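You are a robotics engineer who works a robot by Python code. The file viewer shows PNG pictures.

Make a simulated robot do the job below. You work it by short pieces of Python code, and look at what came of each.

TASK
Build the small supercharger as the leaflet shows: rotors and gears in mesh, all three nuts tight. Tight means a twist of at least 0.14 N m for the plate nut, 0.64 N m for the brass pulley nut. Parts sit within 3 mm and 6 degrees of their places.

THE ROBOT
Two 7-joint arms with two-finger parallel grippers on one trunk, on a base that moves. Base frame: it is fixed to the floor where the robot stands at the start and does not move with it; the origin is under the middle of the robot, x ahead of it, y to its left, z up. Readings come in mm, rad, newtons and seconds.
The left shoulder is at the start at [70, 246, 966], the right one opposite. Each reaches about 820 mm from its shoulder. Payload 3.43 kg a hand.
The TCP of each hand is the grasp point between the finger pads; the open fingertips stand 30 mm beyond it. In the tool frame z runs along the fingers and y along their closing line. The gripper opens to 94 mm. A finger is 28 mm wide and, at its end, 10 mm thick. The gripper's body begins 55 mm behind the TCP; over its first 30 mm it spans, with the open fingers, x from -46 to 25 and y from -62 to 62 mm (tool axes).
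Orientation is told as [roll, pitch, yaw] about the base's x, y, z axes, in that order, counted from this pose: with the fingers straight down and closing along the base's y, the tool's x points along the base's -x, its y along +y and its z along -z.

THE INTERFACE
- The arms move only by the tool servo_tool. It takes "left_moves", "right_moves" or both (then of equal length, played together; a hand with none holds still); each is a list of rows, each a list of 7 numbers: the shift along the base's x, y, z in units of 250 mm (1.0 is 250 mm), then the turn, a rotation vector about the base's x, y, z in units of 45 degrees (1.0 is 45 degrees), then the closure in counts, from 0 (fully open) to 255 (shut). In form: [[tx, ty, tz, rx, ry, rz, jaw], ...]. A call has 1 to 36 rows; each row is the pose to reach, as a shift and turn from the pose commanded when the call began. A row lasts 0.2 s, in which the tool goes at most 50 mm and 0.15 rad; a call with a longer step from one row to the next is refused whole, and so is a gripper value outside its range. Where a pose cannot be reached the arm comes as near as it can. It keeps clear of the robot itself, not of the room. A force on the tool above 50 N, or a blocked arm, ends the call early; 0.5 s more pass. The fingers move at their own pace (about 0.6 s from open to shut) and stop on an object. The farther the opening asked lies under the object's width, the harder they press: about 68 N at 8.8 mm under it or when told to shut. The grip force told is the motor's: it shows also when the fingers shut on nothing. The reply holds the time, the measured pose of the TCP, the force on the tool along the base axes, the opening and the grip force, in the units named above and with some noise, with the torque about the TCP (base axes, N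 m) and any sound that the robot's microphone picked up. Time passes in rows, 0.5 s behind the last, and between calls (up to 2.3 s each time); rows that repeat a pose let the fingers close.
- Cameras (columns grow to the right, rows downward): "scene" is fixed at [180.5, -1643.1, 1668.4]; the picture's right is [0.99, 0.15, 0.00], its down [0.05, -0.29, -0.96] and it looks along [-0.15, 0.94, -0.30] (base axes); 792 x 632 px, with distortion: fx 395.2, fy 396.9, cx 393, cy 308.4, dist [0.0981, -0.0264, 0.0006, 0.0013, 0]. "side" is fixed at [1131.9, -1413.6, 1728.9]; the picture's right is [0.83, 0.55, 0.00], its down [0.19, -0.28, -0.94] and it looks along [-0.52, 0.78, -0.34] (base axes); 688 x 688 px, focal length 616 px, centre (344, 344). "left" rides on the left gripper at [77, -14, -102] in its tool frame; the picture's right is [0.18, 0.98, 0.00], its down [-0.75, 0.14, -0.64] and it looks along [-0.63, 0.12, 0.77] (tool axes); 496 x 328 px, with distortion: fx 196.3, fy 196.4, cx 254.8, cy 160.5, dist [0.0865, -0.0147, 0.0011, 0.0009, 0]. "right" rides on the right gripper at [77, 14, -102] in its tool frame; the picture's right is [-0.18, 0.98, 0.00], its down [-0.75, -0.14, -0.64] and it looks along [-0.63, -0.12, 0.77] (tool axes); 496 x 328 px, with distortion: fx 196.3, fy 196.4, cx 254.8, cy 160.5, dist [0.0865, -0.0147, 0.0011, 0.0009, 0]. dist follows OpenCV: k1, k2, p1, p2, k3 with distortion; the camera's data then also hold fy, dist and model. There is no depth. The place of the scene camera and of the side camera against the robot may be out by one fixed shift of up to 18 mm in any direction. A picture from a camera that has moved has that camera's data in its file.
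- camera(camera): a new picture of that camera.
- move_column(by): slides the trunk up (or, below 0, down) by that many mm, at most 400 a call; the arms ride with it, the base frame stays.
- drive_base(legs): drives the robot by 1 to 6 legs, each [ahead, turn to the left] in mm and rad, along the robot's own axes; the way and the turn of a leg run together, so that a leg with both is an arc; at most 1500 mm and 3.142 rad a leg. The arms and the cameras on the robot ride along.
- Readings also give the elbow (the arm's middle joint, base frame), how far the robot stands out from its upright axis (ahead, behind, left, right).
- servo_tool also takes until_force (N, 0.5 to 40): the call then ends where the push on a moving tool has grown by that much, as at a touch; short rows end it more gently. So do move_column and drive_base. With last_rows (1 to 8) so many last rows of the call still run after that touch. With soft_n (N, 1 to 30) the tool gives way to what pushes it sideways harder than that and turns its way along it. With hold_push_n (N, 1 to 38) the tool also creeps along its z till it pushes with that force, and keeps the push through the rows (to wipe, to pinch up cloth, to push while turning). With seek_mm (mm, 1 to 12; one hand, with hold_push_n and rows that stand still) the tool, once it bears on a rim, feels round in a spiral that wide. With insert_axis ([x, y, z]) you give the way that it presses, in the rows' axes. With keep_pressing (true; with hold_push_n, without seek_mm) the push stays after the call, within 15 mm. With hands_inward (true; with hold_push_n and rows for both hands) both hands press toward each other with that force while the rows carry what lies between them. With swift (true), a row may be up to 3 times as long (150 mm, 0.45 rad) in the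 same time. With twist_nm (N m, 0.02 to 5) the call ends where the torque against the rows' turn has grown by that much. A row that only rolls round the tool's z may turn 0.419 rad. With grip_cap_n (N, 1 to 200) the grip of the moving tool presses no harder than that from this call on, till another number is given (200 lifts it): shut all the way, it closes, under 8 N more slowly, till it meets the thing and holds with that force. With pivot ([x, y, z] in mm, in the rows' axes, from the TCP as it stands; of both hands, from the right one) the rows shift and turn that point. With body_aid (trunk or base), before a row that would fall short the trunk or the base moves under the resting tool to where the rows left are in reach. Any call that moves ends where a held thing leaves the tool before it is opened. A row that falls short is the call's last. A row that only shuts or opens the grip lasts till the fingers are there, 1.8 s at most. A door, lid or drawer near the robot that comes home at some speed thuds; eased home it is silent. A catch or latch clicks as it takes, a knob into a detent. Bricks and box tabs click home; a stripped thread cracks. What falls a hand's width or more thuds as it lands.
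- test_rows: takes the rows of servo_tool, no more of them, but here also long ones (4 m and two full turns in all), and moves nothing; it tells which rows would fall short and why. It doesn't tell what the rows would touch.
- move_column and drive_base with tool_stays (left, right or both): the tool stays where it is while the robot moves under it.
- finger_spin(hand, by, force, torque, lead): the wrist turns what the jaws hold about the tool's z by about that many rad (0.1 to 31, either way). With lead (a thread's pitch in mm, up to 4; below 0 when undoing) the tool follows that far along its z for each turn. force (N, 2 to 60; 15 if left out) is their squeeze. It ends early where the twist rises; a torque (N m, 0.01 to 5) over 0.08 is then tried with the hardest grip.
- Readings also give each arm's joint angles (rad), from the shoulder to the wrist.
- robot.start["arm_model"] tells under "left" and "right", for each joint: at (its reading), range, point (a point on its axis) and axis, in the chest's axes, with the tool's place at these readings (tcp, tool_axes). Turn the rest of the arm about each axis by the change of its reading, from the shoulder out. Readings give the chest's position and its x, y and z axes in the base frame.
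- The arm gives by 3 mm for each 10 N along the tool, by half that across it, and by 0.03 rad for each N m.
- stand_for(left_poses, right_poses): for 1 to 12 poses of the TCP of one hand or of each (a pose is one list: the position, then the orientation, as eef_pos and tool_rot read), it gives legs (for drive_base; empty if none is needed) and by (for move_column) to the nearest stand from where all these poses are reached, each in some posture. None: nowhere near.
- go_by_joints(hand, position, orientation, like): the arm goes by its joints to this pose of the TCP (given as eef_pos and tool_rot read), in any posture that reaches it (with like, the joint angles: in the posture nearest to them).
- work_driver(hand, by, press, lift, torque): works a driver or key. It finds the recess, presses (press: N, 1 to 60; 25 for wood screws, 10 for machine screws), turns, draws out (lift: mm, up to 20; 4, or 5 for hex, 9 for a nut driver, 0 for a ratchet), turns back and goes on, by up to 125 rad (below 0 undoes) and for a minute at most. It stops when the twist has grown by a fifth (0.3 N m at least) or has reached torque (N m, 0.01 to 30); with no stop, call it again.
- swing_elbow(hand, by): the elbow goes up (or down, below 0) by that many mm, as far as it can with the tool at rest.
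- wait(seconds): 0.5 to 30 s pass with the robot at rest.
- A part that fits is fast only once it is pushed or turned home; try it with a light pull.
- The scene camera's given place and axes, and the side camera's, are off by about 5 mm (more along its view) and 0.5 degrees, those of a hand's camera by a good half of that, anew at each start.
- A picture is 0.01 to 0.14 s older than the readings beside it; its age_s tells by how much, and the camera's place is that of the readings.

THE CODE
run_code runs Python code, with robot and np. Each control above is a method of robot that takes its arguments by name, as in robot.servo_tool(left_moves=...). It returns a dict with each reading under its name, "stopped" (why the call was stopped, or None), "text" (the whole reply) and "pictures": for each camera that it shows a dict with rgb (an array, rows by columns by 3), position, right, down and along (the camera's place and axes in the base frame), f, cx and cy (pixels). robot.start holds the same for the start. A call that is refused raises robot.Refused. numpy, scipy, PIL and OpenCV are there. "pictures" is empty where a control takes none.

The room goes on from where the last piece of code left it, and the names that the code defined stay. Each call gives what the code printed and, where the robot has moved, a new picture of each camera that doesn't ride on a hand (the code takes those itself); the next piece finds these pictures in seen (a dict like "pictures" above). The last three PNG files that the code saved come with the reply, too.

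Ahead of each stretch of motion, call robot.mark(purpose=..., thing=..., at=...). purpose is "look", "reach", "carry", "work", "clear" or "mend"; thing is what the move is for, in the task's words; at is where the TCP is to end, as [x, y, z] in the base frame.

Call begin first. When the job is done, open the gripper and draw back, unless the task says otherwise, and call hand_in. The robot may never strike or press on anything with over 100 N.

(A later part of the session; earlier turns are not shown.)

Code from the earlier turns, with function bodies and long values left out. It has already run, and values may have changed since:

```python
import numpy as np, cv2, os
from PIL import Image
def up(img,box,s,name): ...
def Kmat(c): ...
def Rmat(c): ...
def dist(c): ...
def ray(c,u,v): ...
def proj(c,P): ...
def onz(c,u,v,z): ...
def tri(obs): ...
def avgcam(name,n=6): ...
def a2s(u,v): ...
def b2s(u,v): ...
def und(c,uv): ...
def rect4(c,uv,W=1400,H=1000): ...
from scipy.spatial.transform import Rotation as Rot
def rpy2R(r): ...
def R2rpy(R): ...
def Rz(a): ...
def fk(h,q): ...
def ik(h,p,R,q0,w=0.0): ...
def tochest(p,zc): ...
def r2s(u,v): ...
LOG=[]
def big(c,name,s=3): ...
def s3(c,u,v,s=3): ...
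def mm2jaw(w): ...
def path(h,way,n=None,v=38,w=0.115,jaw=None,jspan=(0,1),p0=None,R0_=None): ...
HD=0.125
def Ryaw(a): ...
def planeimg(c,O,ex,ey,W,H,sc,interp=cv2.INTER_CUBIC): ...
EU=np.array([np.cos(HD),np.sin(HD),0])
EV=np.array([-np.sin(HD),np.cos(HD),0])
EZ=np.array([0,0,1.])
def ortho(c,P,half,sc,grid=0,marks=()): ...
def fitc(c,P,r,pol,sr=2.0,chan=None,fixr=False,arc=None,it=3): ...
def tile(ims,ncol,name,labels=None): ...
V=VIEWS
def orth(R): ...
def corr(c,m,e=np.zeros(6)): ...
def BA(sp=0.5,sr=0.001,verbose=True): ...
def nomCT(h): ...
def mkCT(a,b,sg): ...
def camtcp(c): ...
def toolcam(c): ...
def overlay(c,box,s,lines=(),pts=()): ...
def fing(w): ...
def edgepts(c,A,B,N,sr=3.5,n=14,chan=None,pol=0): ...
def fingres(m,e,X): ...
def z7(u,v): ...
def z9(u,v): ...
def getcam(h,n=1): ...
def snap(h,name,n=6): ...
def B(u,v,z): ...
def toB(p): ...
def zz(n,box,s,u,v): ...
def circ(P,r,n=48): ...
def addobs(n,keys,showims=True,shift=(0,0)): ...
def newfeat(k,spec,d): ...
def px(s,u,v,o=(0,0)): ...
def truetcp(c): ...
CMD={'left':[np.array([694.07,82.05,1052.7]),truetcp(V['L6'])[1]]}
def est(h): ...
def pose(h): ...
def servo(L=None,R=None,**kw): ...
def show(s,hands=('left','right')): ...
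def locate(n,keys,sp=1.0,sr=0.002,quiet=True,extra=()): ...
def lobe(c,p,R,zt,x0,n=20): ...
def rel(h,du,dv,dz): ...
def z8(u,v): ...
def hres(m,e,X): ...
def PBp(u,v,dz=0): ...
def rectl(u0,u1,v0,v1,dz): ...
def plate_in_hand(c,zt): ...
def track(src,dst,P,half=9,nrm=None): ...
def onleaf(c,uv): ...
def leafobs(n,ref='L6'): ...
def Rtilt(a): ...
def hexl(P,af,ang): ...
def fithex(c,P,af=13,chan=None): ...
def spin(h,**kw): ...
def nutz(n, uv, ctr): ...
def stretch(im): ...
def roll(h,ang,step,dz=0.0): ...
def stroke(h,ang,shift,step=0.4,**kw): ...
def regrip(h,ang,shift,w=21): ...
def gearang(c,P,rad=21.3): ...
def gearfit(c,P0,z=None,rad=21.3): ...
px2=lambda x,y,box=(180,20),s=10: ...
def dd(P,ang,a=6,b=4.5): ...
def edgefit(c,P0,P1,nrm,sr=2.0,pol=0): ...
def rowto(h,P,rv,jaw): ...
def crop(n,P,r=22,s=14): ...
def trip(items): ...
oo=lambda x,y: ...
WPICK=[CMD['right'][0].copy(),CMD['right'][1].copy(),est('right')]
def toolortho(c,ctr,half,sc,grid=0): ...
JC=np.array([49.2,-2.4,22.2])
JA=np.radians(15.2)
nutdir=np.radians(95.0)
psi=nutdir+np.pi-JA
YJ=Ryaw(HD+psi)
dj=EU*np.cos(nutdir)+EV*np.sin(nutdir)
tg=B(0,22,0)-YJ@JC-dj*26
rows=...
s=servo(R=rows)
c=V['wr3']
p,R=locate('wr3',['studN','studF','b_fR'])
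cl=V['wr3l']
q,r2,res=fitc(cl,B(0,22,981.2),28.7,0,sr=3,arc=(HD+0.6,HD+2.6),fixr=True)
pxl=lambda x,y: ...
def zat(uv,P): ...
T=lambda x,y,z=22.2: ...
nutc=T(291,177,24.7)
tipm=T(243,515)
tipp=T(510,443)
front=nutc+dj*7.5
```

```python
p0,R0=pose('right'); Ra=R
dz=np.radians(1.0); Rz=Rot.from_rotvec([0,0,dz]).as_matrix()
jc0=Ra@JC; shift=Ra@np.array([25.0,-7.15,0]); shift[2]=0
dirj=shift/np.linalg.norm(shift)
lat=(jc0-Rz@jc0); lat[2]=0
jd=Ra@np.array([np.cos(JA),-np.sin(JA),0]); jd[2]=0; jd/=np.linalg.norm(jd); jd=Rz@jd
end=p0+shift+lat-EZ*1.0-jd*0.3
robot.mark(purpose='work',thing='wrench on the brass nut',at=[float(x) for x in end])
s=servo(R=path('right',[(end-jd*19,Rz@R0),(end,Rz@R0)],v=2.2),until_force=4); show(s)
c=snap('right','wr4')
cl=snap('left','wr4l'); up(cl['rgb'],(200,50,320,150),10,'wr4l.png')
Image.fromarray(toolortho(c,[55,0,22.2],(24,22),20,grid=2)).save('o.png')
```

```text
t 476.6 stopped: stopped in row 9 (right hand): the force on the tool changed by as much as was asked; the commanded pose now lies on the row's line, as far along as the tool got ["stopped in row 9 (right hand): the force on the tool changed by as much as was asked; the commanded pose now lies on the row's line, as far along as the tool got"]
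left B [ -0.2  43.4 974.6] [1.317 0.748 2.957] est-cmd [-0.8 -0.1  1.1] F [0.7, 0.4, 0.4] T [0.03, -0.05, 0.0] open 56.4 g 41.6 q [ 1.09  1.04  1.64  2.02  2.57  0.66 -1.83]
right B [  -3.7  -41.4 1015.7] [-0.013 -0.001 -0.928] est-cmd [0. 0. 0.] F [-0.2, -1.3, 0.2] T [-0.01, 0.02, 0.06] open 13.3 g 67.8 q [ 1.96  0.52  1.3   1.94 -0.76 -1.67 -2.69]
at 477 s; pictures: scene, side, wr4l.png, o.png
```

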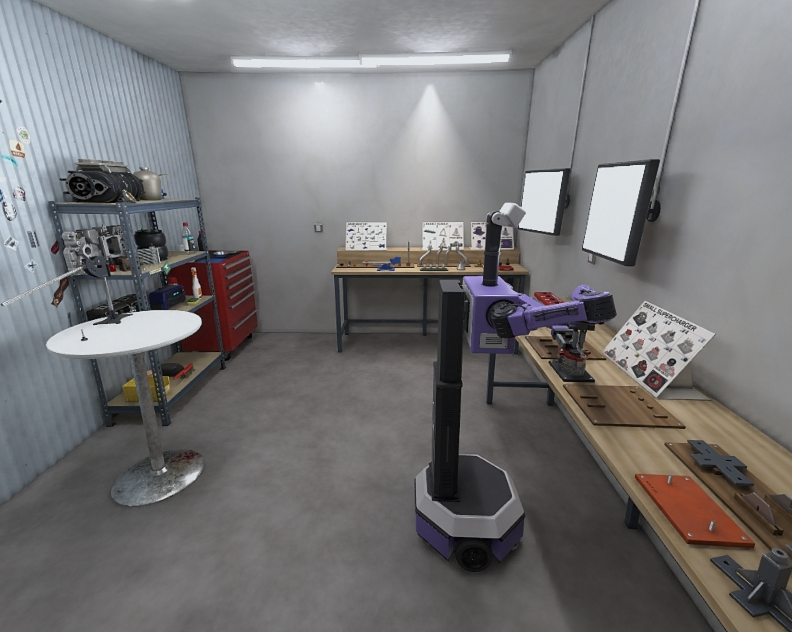

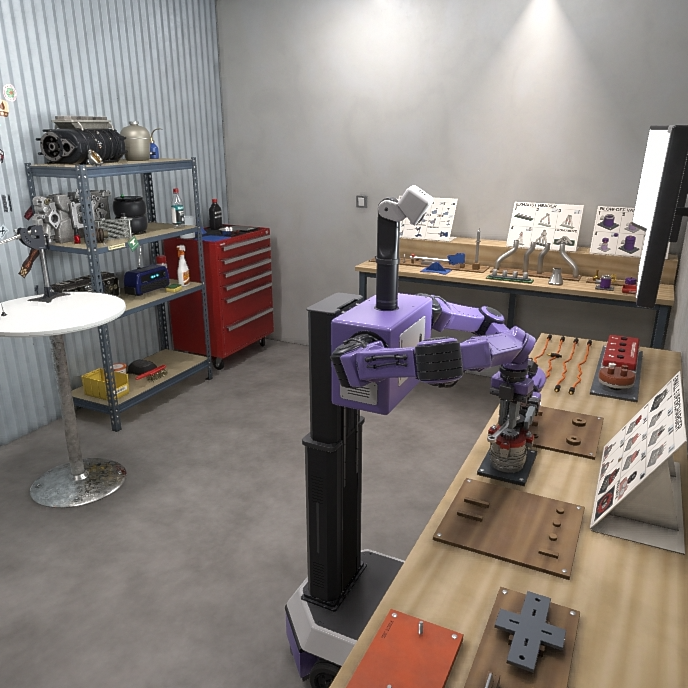

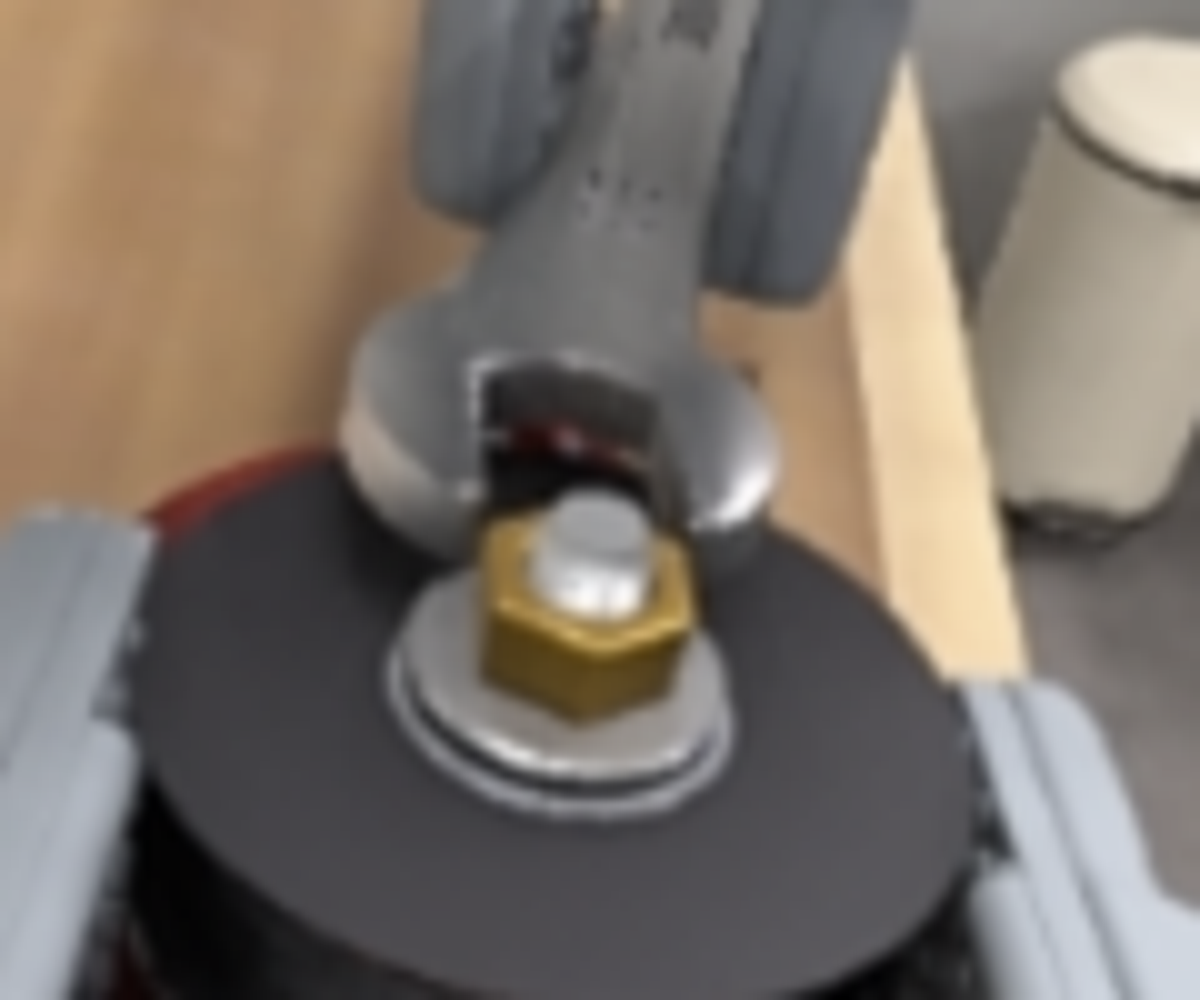

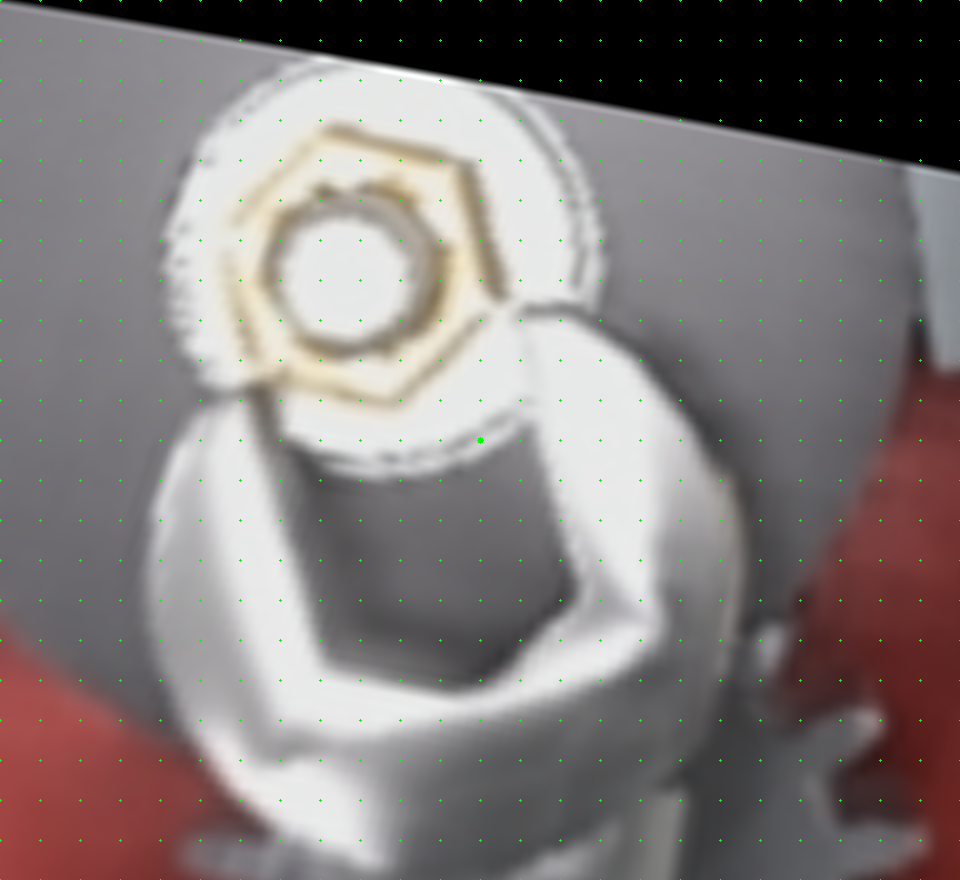

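```python
print(s['text'])
c=V['wr4']; p,R=truetcp(c); print(toB(p),R2rpy(R)-[0,0,HD])
cl=V['wr4l']; print(R2rpy(truetcp(cl)[1]))
```

```text
t: 476.6
left_eef_pos: [690.8, 104.2, 974.4]
left_tool_rot: [-0.026, 1.385, 1.657]
left_wrist_force: [0.7, 0.4, 0.4]
left_ft_torque: [0.03, -0.05, 0.0]
left_opening: 56.4
left_gripper_force: 41.6
left_joint angles: [1.087, 1.044, 1.644, 2.016, 2.574, 0.656, -1.833]
left_elbow: [442.3, 523.7, 1088.7]
right_eef_pos: [697.6, 18.7, 1016.5]
right_tool_rot: [-0.008, -0.01, -1.615]
right_wrist_force: [-0.2, -1.3, 0.2]
right_ft_torque: [-0.01, 0.02, 0.06]
right_opening: 13.3
right_gripper_force: 67.8
right_joint angles: [1.96, 0.517, 1.3, 1.944, -0.763, -1.674, -2.686]
right_elbow: [638.5, -302.4, 1258.0]
right joints allow a turn about the tool's z of: [5.236, -1.047]
trunk travel left (down, up): [-745.0, 95.0]
robot x, y, heading: [282.4, 15.1, 0.124]
stands out: [473.0, 272.0, 549.0, 431.0]
chest position: [279.6, 16.6, 1166.7]
chest axes: [[0.9925, 0.1224, -0.0001], [-0.1224, 0.9925, 0.0], [0.0001, 0.0, 1.0]]
stopped in row 9 (right hand): the force on the tool changed by as much as was asked; the commanded pose now lies on the row's line, as far along as the tool got
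[  -3.18937354  -40.97324371 1014.98941672] [-0.0094431   0.0087802  -0.11619338]
[ 1.38435624 -0.04587725 -3.01591453]
at 477 s; pictures: none, as the robot has not moved
```

```python
R0=np.diag([-1.,1,-1])
CMD['right']=list(est('right')); show(s)
p,R=locate('wr4',['studN','studF','b_fR'])
c=V['wr4']
im=toolortho(c,[62,-4,22.2],(14,12),44,grid=0).astype(float)
im2=np.clip((im[...,2]-140)*2.3,0,255)
tile([im.astype(np.uint8)],1,'o.png')
Image.fromarray(im2.astype(np.uint8)).save('o2.png')
up(V['wr4l']['rgb'],(235,80,285,130),22,'o3.png')
```

```text
t 476.6 stopped: stopped in row 9 (right hand): the force on the tool changed by as much as was asked; the commanded pose now lies on the row's line, as far along as the tool got ["stopped in row 9 (right hand): the force on the tool changed by as much as was asked; the commanded pose now lies on the row's line, as far along as the tool got"]
left B [ -0.2  43.4 974.6] [-0.03   1.385  1.53 ] est-cmd [-0.8 -0.1  1.1] F [0.7, 0.4, 0.4] T [0.03, -0.05, 0.0] open 56.4 g 41.6 q [ 1.09  1.04  1.64  2.02  2.57  0.66 -1.83]
right B [  -3.7  -41.4 1015.7] [-0.008 -0.01  -1.74 ] est-cmd [0. 0. 0.] F [-0.2, -1.3, 0.2] T [-0.01, 0.02, 0.06] open 13.3 g 67.8 q [ 1.96  0.52  1.3   1.94 -0.76 -1.67 -2.69]
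wr4 TCP B [  -3.82  -40.77 1014.73] [-0.0082 -0.01   -1.7403] vs cmd [-0.11  0.61 -1.02] [('studN', 3.0, [0.0, -0.0]), ('studF', 3.0, [-0.1, -0.0]), ('b_fR', 5.0, [0.0, 0.2])]
at 477 s; pictures: o.png, o2.png, o3.png
```

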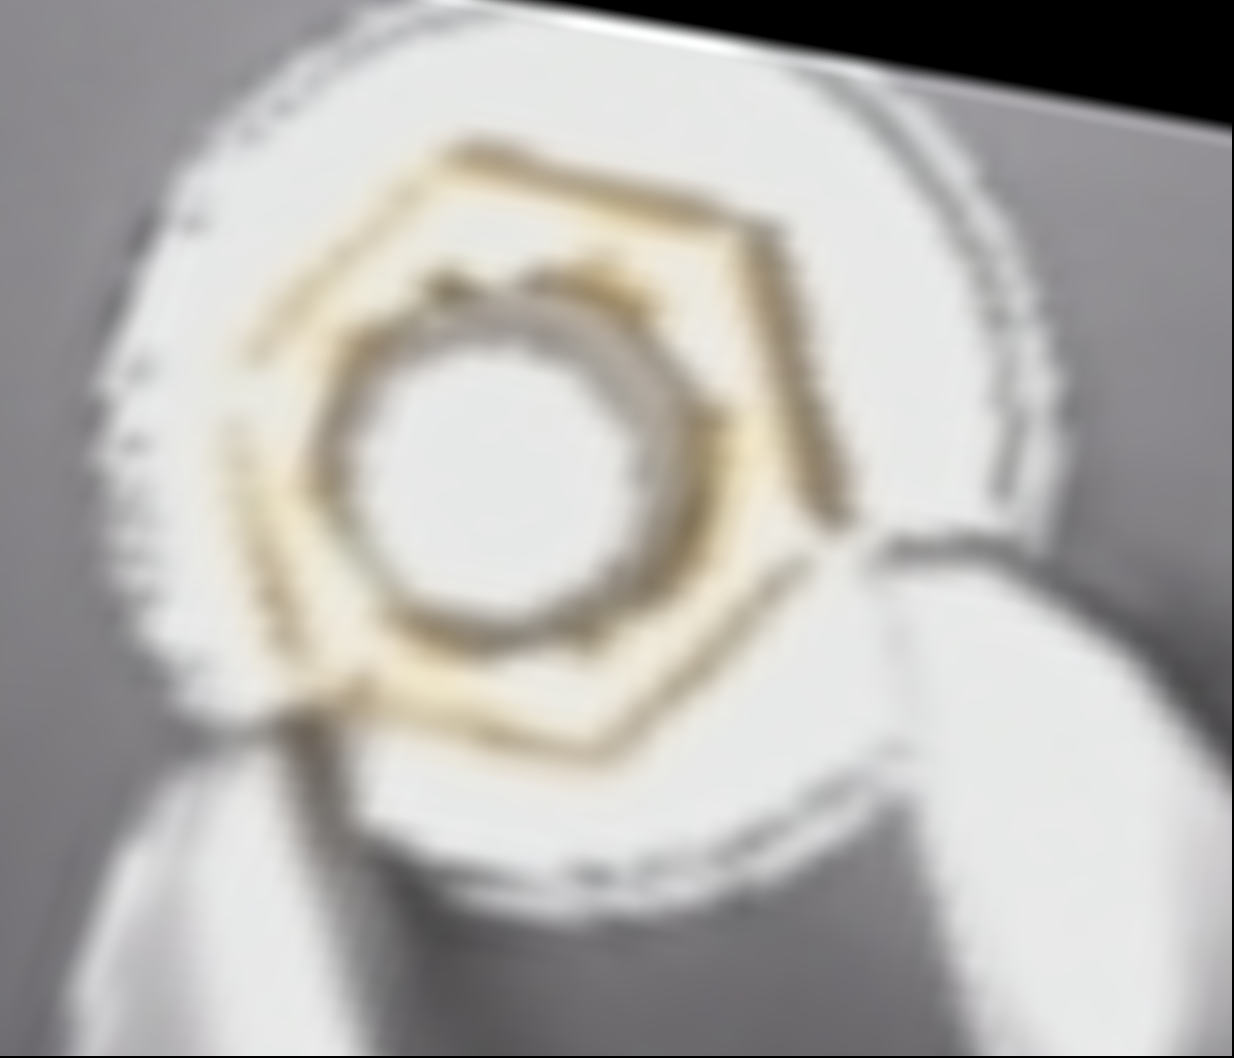

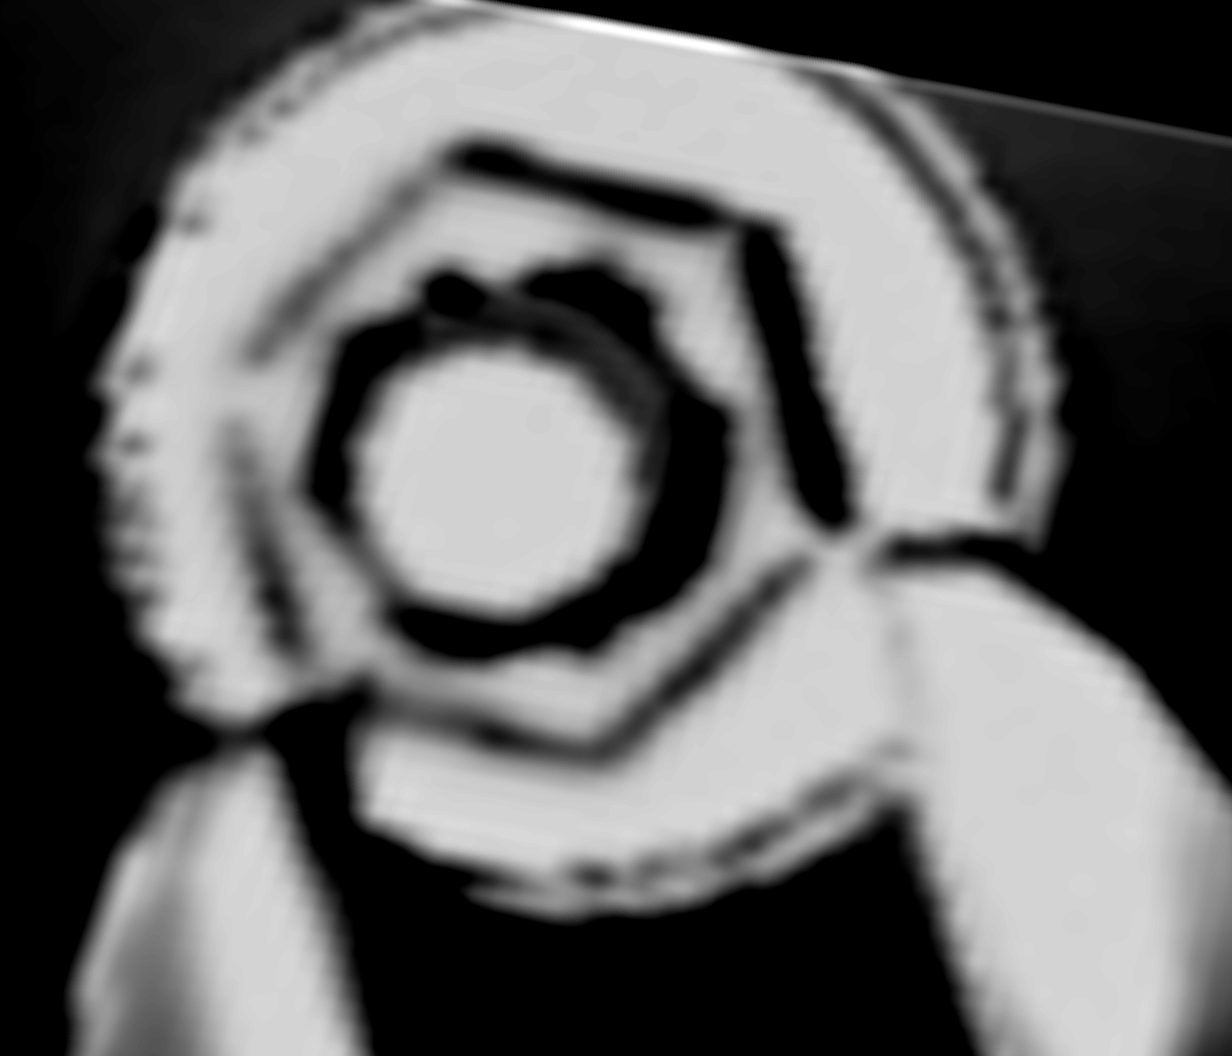

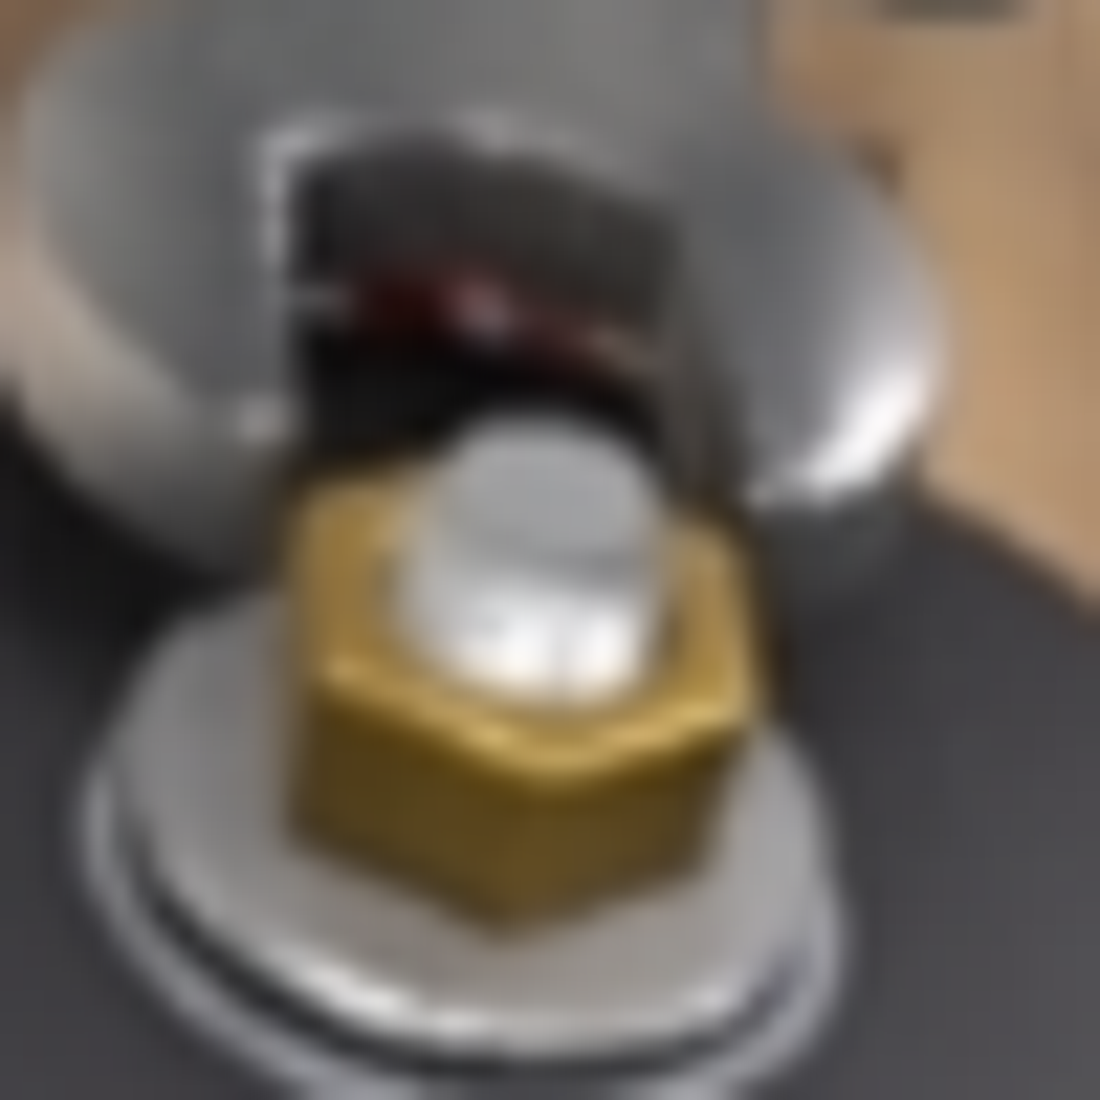

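```python
pc,Rc=pose('right')
jd=R@np.array([np.cos(JA),-np.sin(JA),0]); jd[2]=0; jd/=np.linalg.norm(jd)
jn=np.cross(jd,EZ)   # toward +u
print(toB(B(0,0,0)+jd),toB(B(0,0,0)+jn))
a=pc-jn*0.45-EZ*1.5
s=servo(R=path('right',[(a+jd*0.5,None),(a+jd*14.6,None)],v=1.6),until_force=9); show(s)
c=snap('right','wr5')
cl=snap('left','wr5l'); up(cl['rgb'],(215,70,305,150),13,'wr5l.png')
Image.fromarray(toolortho(c,[52,0,22.2],(22,20),22,grid=2)).save('o.png')
```

```text
[-0.09566587  0.9954135   0.        ] [0.9954135  0.09566587 0.        ]
t 479.4 stopped: None []
left B [ -0.1  43.4 974.6] [-0.028  1.385  1.533] est-cmd [-0.7 -0.1  1.1] F [1.5, 0.2, 0.9] T [-0.03, -0.02, 0.05] open 56.4 g 40.9 q [ 1.09  1.04  1.64  2.02  2.57  0.65 -1.83]
right B [  -6.   -27.5 1013.3] [-0.009 -0.009 -1.74 ] est-cmd [-0.4 -0.6 -1. ] F [-0.7, -1.2, -0.2] T [0.02, 0.0, 0.06] open 13.3 g 67.9 q [ 1.96  0.47  1.3   1.92 -0.76 -1.66 -2.67]
at 479 s; pictures: scene, side, wr5l.png, o.png
```

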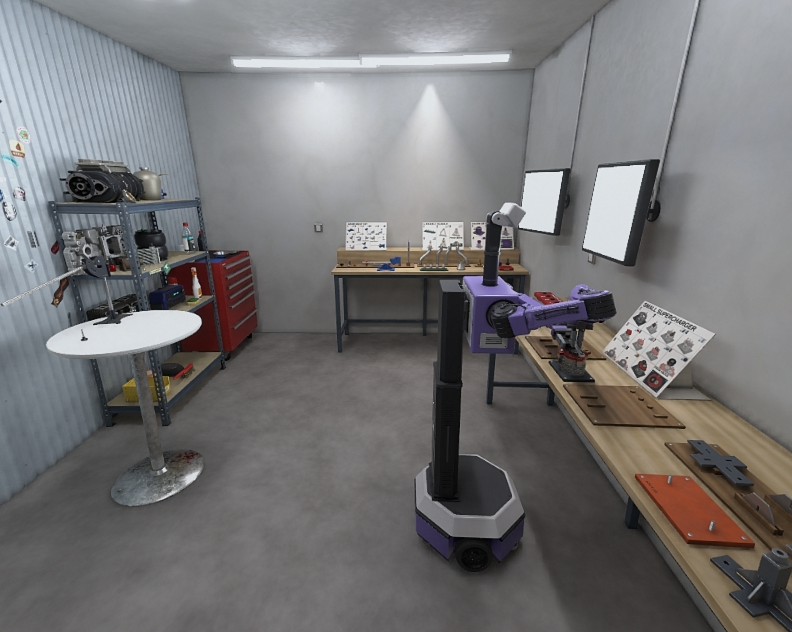

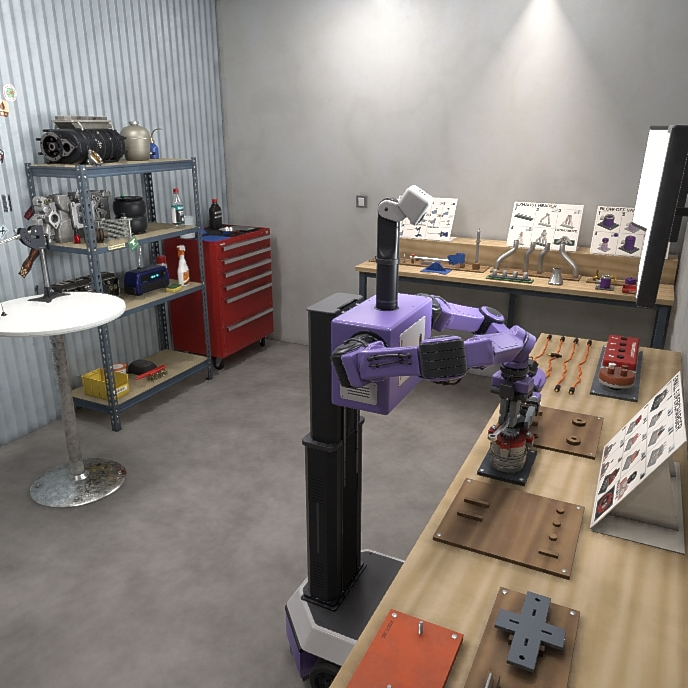

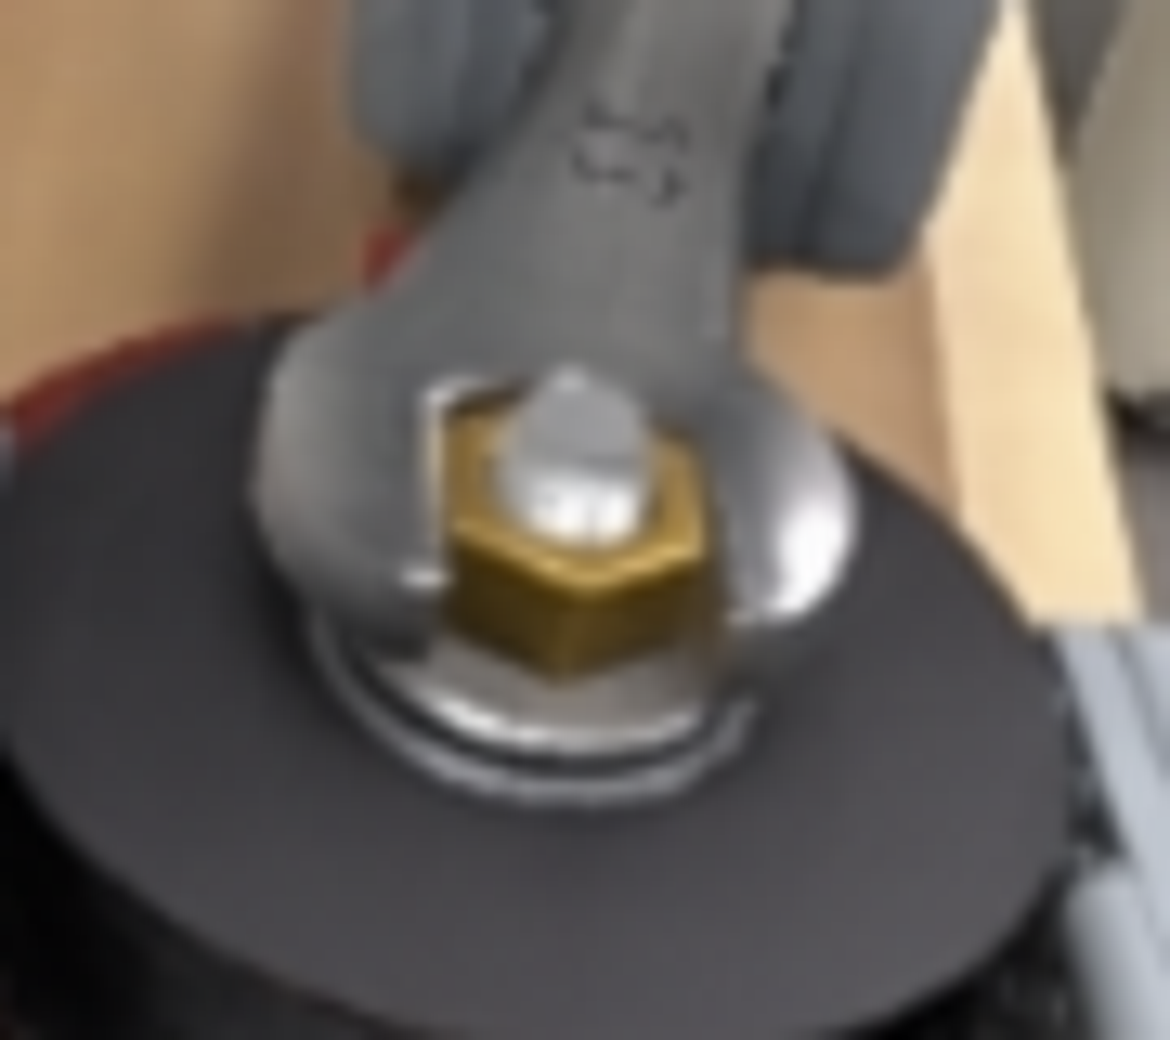

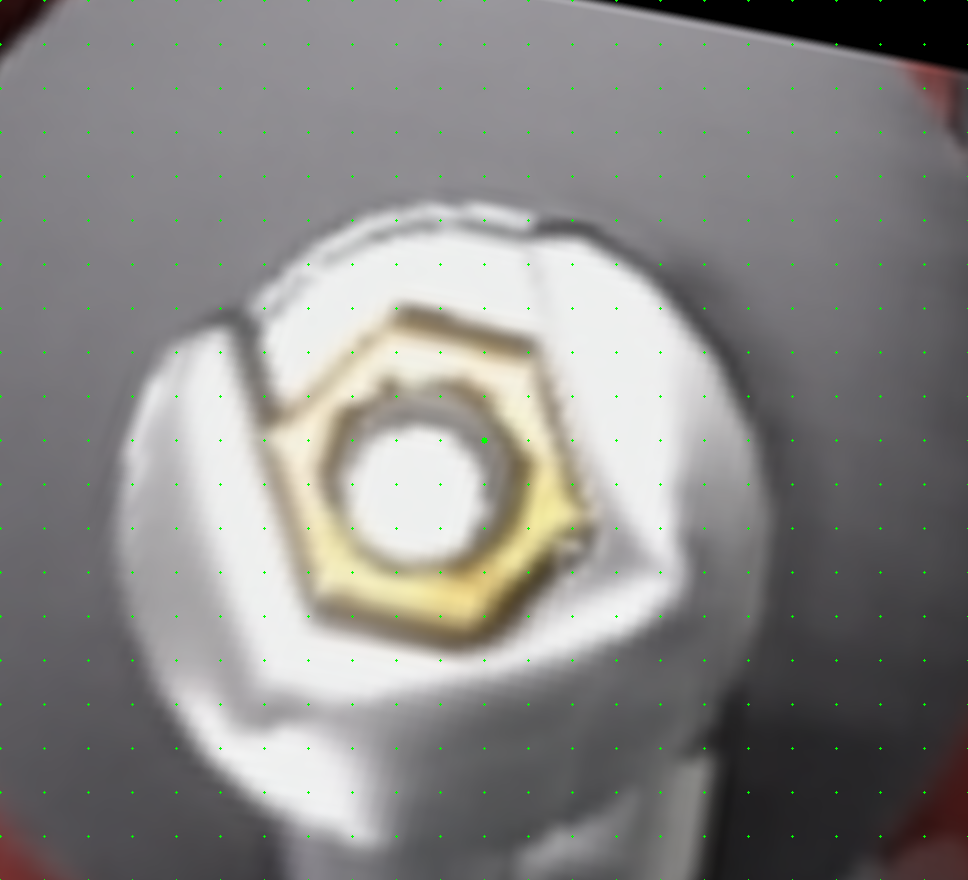

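```python
NT=np.array([50.3,-2.45,25.])
def swing(d,step=0.05,hold=0):
    pc,Rc=pose('right'); r=-(est('right')[1]@NT); r[2]=0
    n=max(2,int(np.ceil(abs(d)/step)))
    rows=[]
    for t in np.arange(1,n+1)/n:
        Rz=Rot.from_rotvec([0,0,d*t]).as_matrix()
        rows.append([*map(float,(Rz@r-r)/250),0.,0.,float(d*t/(np.pi/4)),255.])
    return rows+[rows[-1]]*hold
def twist(s):
    r=-(rpy2R(s['right_tool_rot'])@NT)/1000; F=np.array(s.get('right_mean force',s['right_wrist_force']))
    tr=s['right_ft_torque'][2]+np.cross(r,F)[2]
    l=(B(-0.3,43.3,0)-B(0,22,0))/1000; Fl=np.array(s.get('left_mean force',s['left_wrist_force']))
    return tr,-(s['left_ft_torque'][2]+np.cross(l,Fl)[2])
robot.mark(purpose='work',thing='brass nut',at=[float(x) for x in B(-22,-23,1013)])
tot=0; T=0; d=0.22; hist=[]
for it in range(5):
    s=servo(R=swing(-d)); tot+=d
    tr,tl=twist(s); T1=(tr+tl)/2; hist.append((tot,tr,tl))
    print(round(tot,3),'twist right',round(tr,2),'left',round(tl,2),'F',s['right_wrist_force'],'open',s['right_opening'],s['left_opening'],s['stopped'],[l for l in s['text'].split('\n') if 'sound' in l.lower() or 'crack' in l.lower() or 'heard' in l.lower()])
    k=float(np.clip((T1-T)/d,2.0,8.0)); T=T1
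    if T>0.80 or s['stopped'] or abs(tr-tl)>0.3: break
    d=float(np.clip((0.88-T)/k,0.03,0.13))
show(s)
c=snap('right','wr6')
cl=snap('left','wr6l'); up(cl['rgb'],(215,70,305,150),13,'wr6l.png')
Image.fromarray(toolortho(c,[52,0,22.2],(22,20),22,grid=2)).save('o.png')
```

```text
0.22 twist right 0.25 left 0.26 F [-0.8, -2.6, -1.0] open 13.3 56.4 None []
0.35 twist right 0.76 left 0.75 F [0.1, -4.8, 1.2] open 13.3 56.4 None []
0.382 twist right 0.81 left 0.82 F [1.2, -1.1, 1.2] open 13.3 56.4 None []
t 483.1 stopped: None []
left B [  0.1  41.9 973.4] [-0.034  1.384  1.503] est-cmd [-0.5 -1.6 -0.1] F [2.2, -0.1, -0.1] T [0.0, -0.01, -0.77] open 56.4 g 40.9 q [ 1.09  1.03  1.64  2.    2.57  0.69 -1.85]
right B [ -23.2  -22.  1013.3] [-0.006 -0.013 -2.103] est-cmd [ 0.5 -0.7 -0.9] F [1.2, -1.1, 1.2] T [-0.21, 0.07, 0.73] open 13.3 g 67.6 q [ 2.04  0.44  1.24  1.97 -0.74 -1.58 -2.31]
at 483 s; pictures: scene, side, wr6l.png, o.png
```

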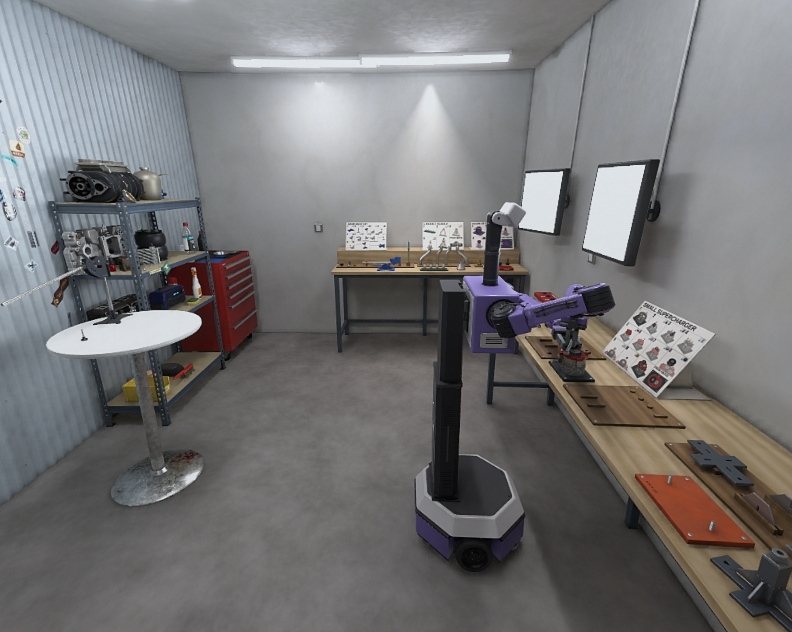

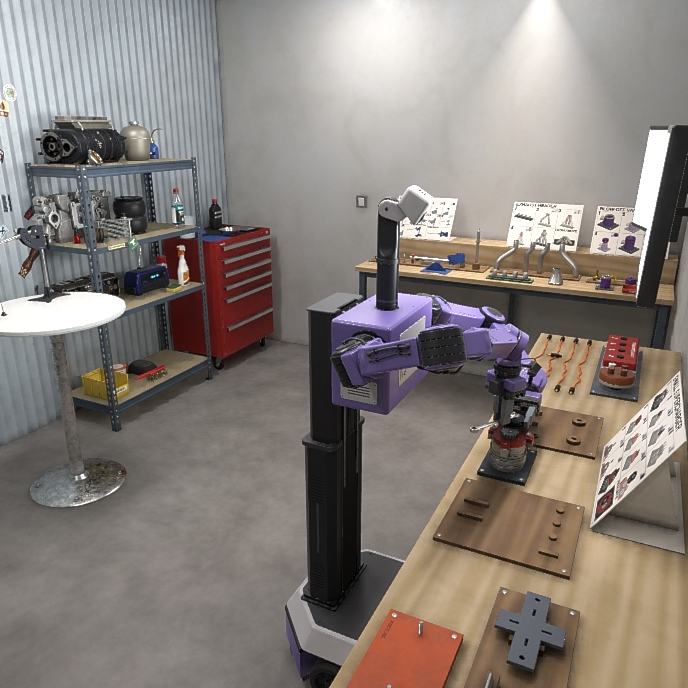

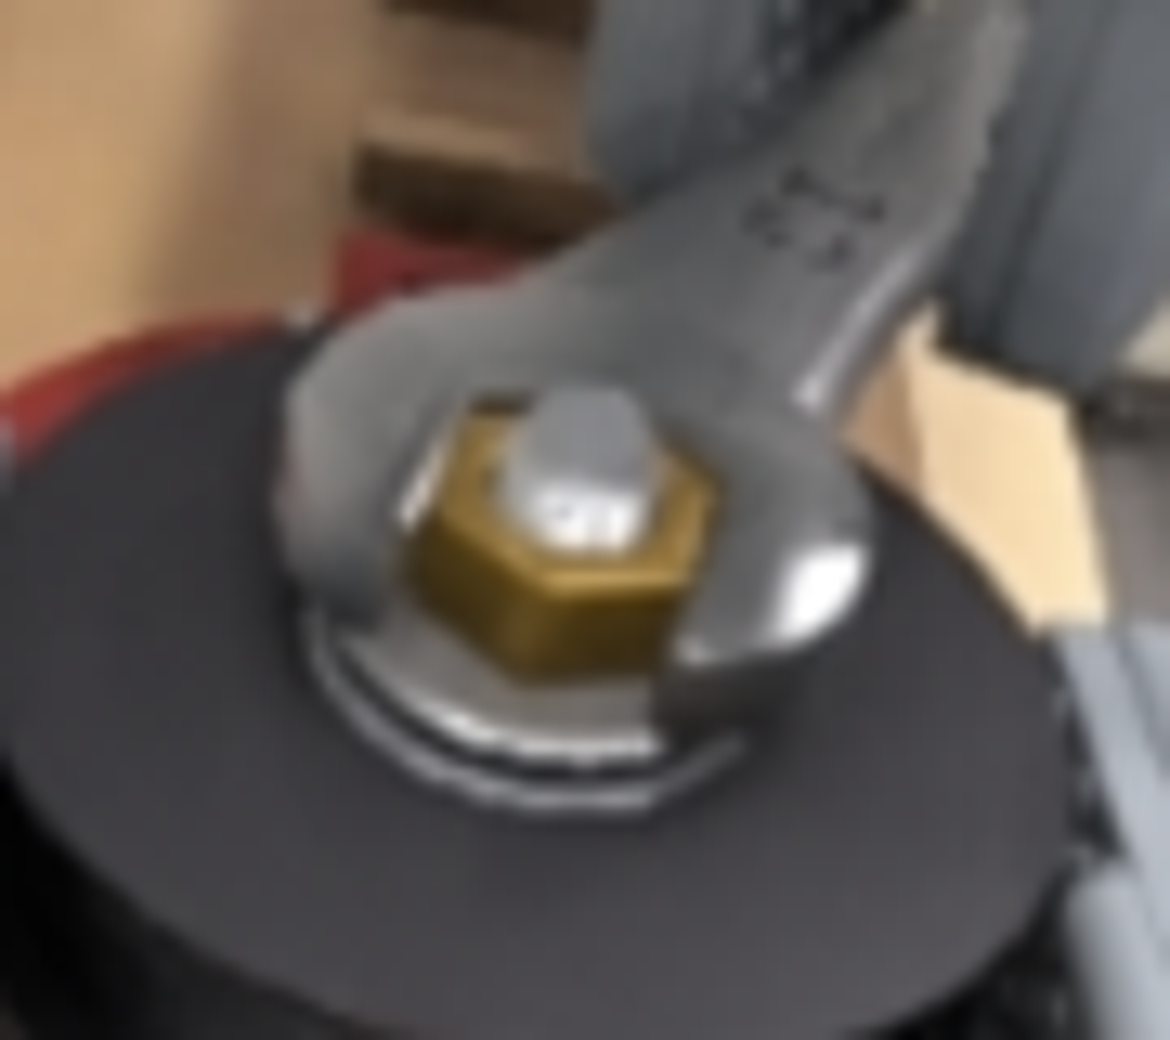

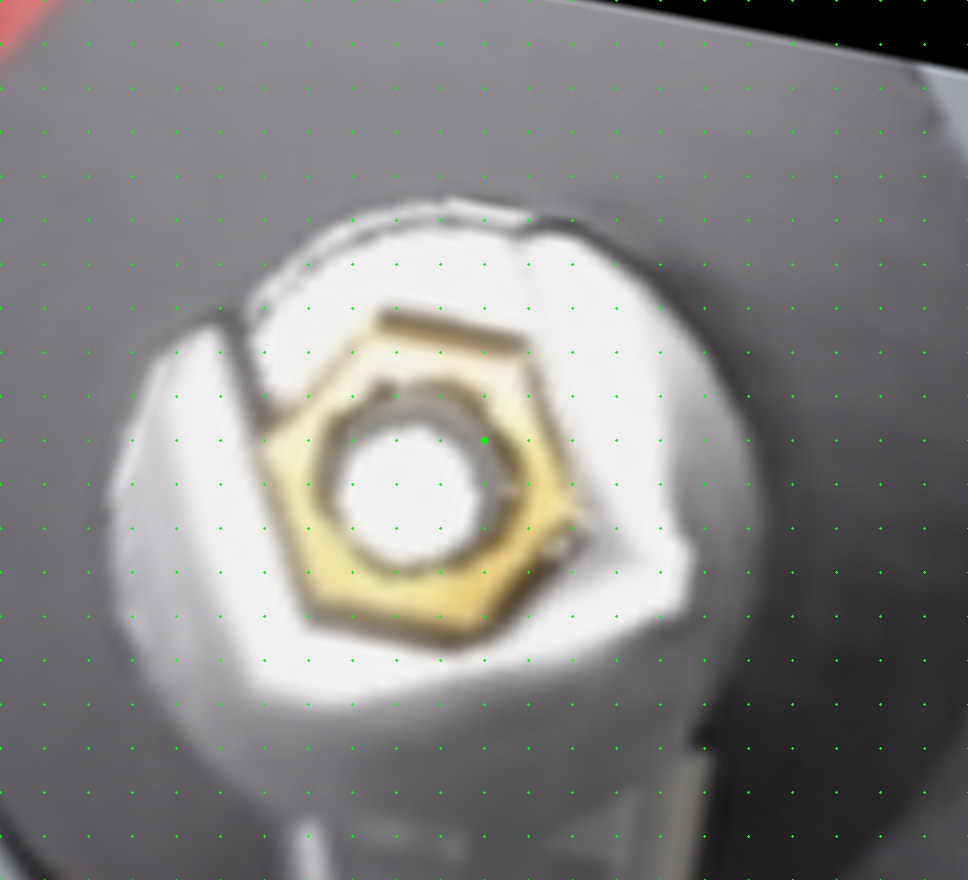

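```python
print([l for l in LOG[-1]['text'].split('\n') if not l.startswith(('left','right','t:','trunk','robot x','stands','chest'))])
print('gear under load',gearang(V['wr6'],B(0.2,-21.9,958.8)))
robot.mark(purpose='clear',thing='wrench off the brass nut',at=[float(x) for x in B(-8,-50,1014)])
s=servo(R=swing(0.30,step=0.07)); print(np.round(twist(s),2)); show(s)
c=snap('right','wr7')
cl=snap('left','wr7l'); up(cl['rgb'],(215,70,305,150),13,'wr7l.png')
```

```text
[]
gear under load 9.313967079406883
[-0.11  0.02]
t 484.6 stopped: None []
left B [  0.6  42.6 972.5] [-0.024  1.386  1.535] est-cmd [ 0.  -0.9 -1. ] F [-0.9, -0.8, 1.2] T [-0.08, 0.05, -0.04] open 56.4 g 41.5 q [ 1.08  1.04  1.64  2.01  2.57  0.66 -1.84]
right B [ -10.3  -27.  1013.7] [-0.007 -0.007 -1.827] est-cmd [-0.7 -0.9 -0.5] F [1.1, -1.5, -1.0] T [-0.02, 0.0, -0.17] open 13.3 g 67.9 q [ 1.98  0.47  1.28  1.94 -0.76 -1.63 -2.59]
at 485 s; pictures: scene, side, wr7l.png
```

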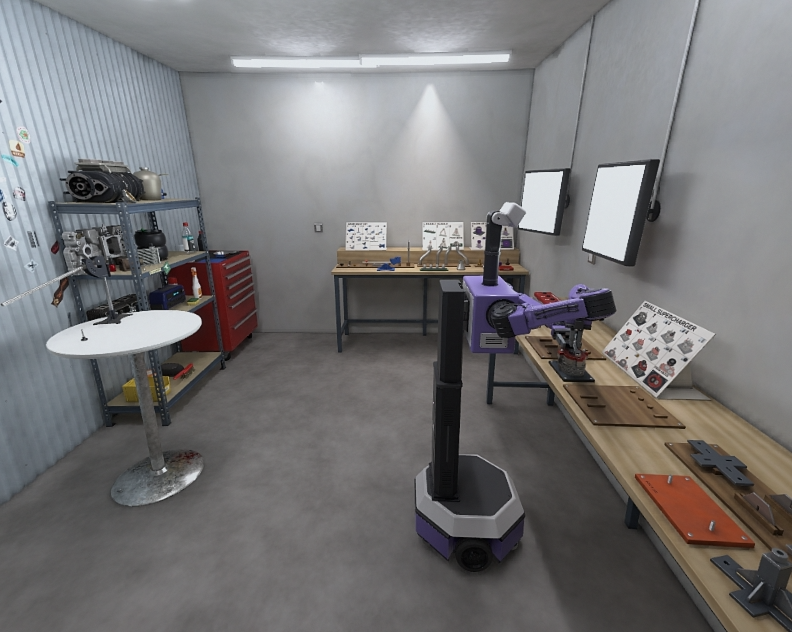

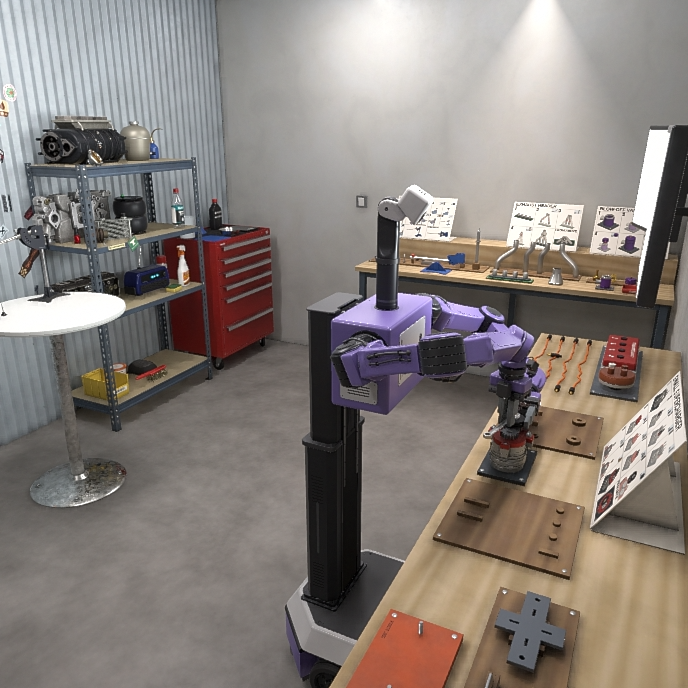

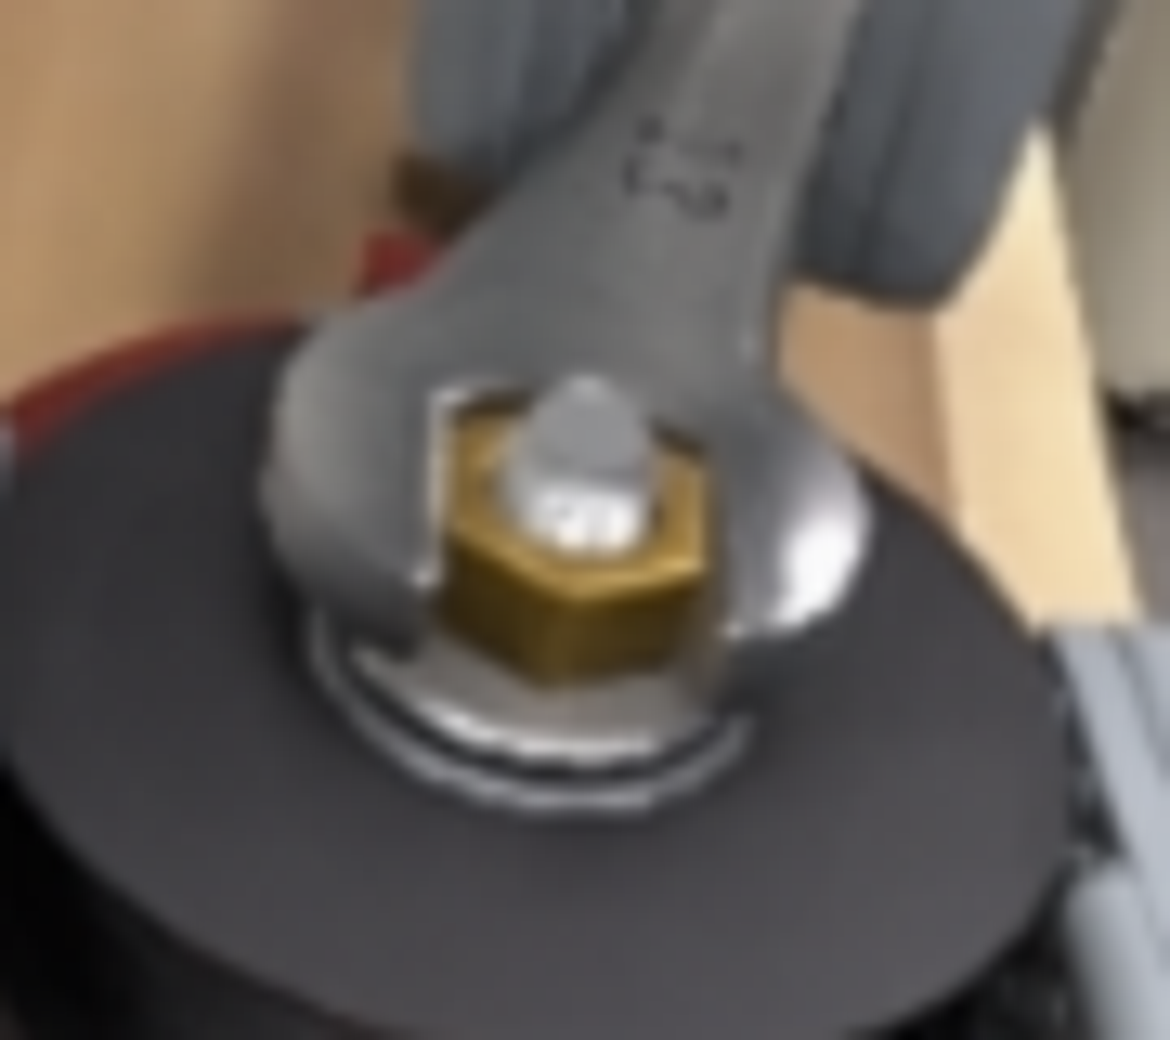

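```python
pc,Rc=pose('right'); Re=est('right')[1]
jd=Re@np.array([np.cos(JA),-np.sin(JA),0]); jd[2]=0; jd/=np.linalg.norm(jd)
s=servo(R=path('right',[(pc-jd*21+EZ*0.5,None)],v=4.5),until_force=8); show(s)
c=snap('right','wr8')
if not s['stopped']:
    Pw,Rw=WPICK[2]
    CMD['right']=list(est('right'))
    robot.mark(purpose='carry',thing='wrench',at=[float(x) for x in Pw])
    rows=path('right',[(rel('right',0,-22,10),None),(B(-8,-150,1030),Ryaw(HD+3.75)),(B(-8,-240,1000),Ryaw(HD+2.35)),(Pw+EZ*45,Rw),(Pw+EZ*16,Rw)],v=28,w=0.125)
    print(len(rows),np.array(rows)[-1,3:6]*np.pi/4)
    s=servo(R=rows); show(s)
c=snap('right','wr9'); big(c,'b.png',3)
cl=snap('left','wr9l'); up(cl['rgb'],(160,30,350,200),7,'wr9l.png')
```

```text
t 486.5 stopped: None []
left B [  0.6  42.9 972.9] [-0.026  1.385  1.534] est-cmd [ 0.  -0.6 -0.6] F [-0.4, -0.4, 2.1] T [0.0, 0.0, -0.01] open 56.4 g 41.0 q [ 1.08  1.04  1.64  2.01  2.57  0.66 -1.84]
right B [  -9.   -47.  1014.2] [-0.004 -0.006 -1.824] est-cmd [ 0.4  0.1 -0.5] F [-0.3, -0.3, -1.4] T [0.04, 0.02, -0.04] open 13.3 g 67.9 q [ 1.99  0.54  1.27  1.98 -0.77 -1.64 -2.62]
Traceback (most recent call last):
  File "code152", line 10, in <module>
    rows=path('right',[(rel('right',0,-22,10),None),(B(-8,-150,1030),Ryaw(HD+3.75)),(B(-8,-240,1000),Ryaw(HD+2.35)),(Pw+EZ*45,Rw),(Pw+EZ*16,Rw)],v=28,w=0.125)
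                                                                     ~~~~^^^^^^^^^
  File "code9", line 59, in Ryaw
    def Ryaw(a): return Rz(a)@R0
                        ~~^^^
TypeError: 'numpy.ndarray' object is not callable
at 486 s; pictures: scene, side
```

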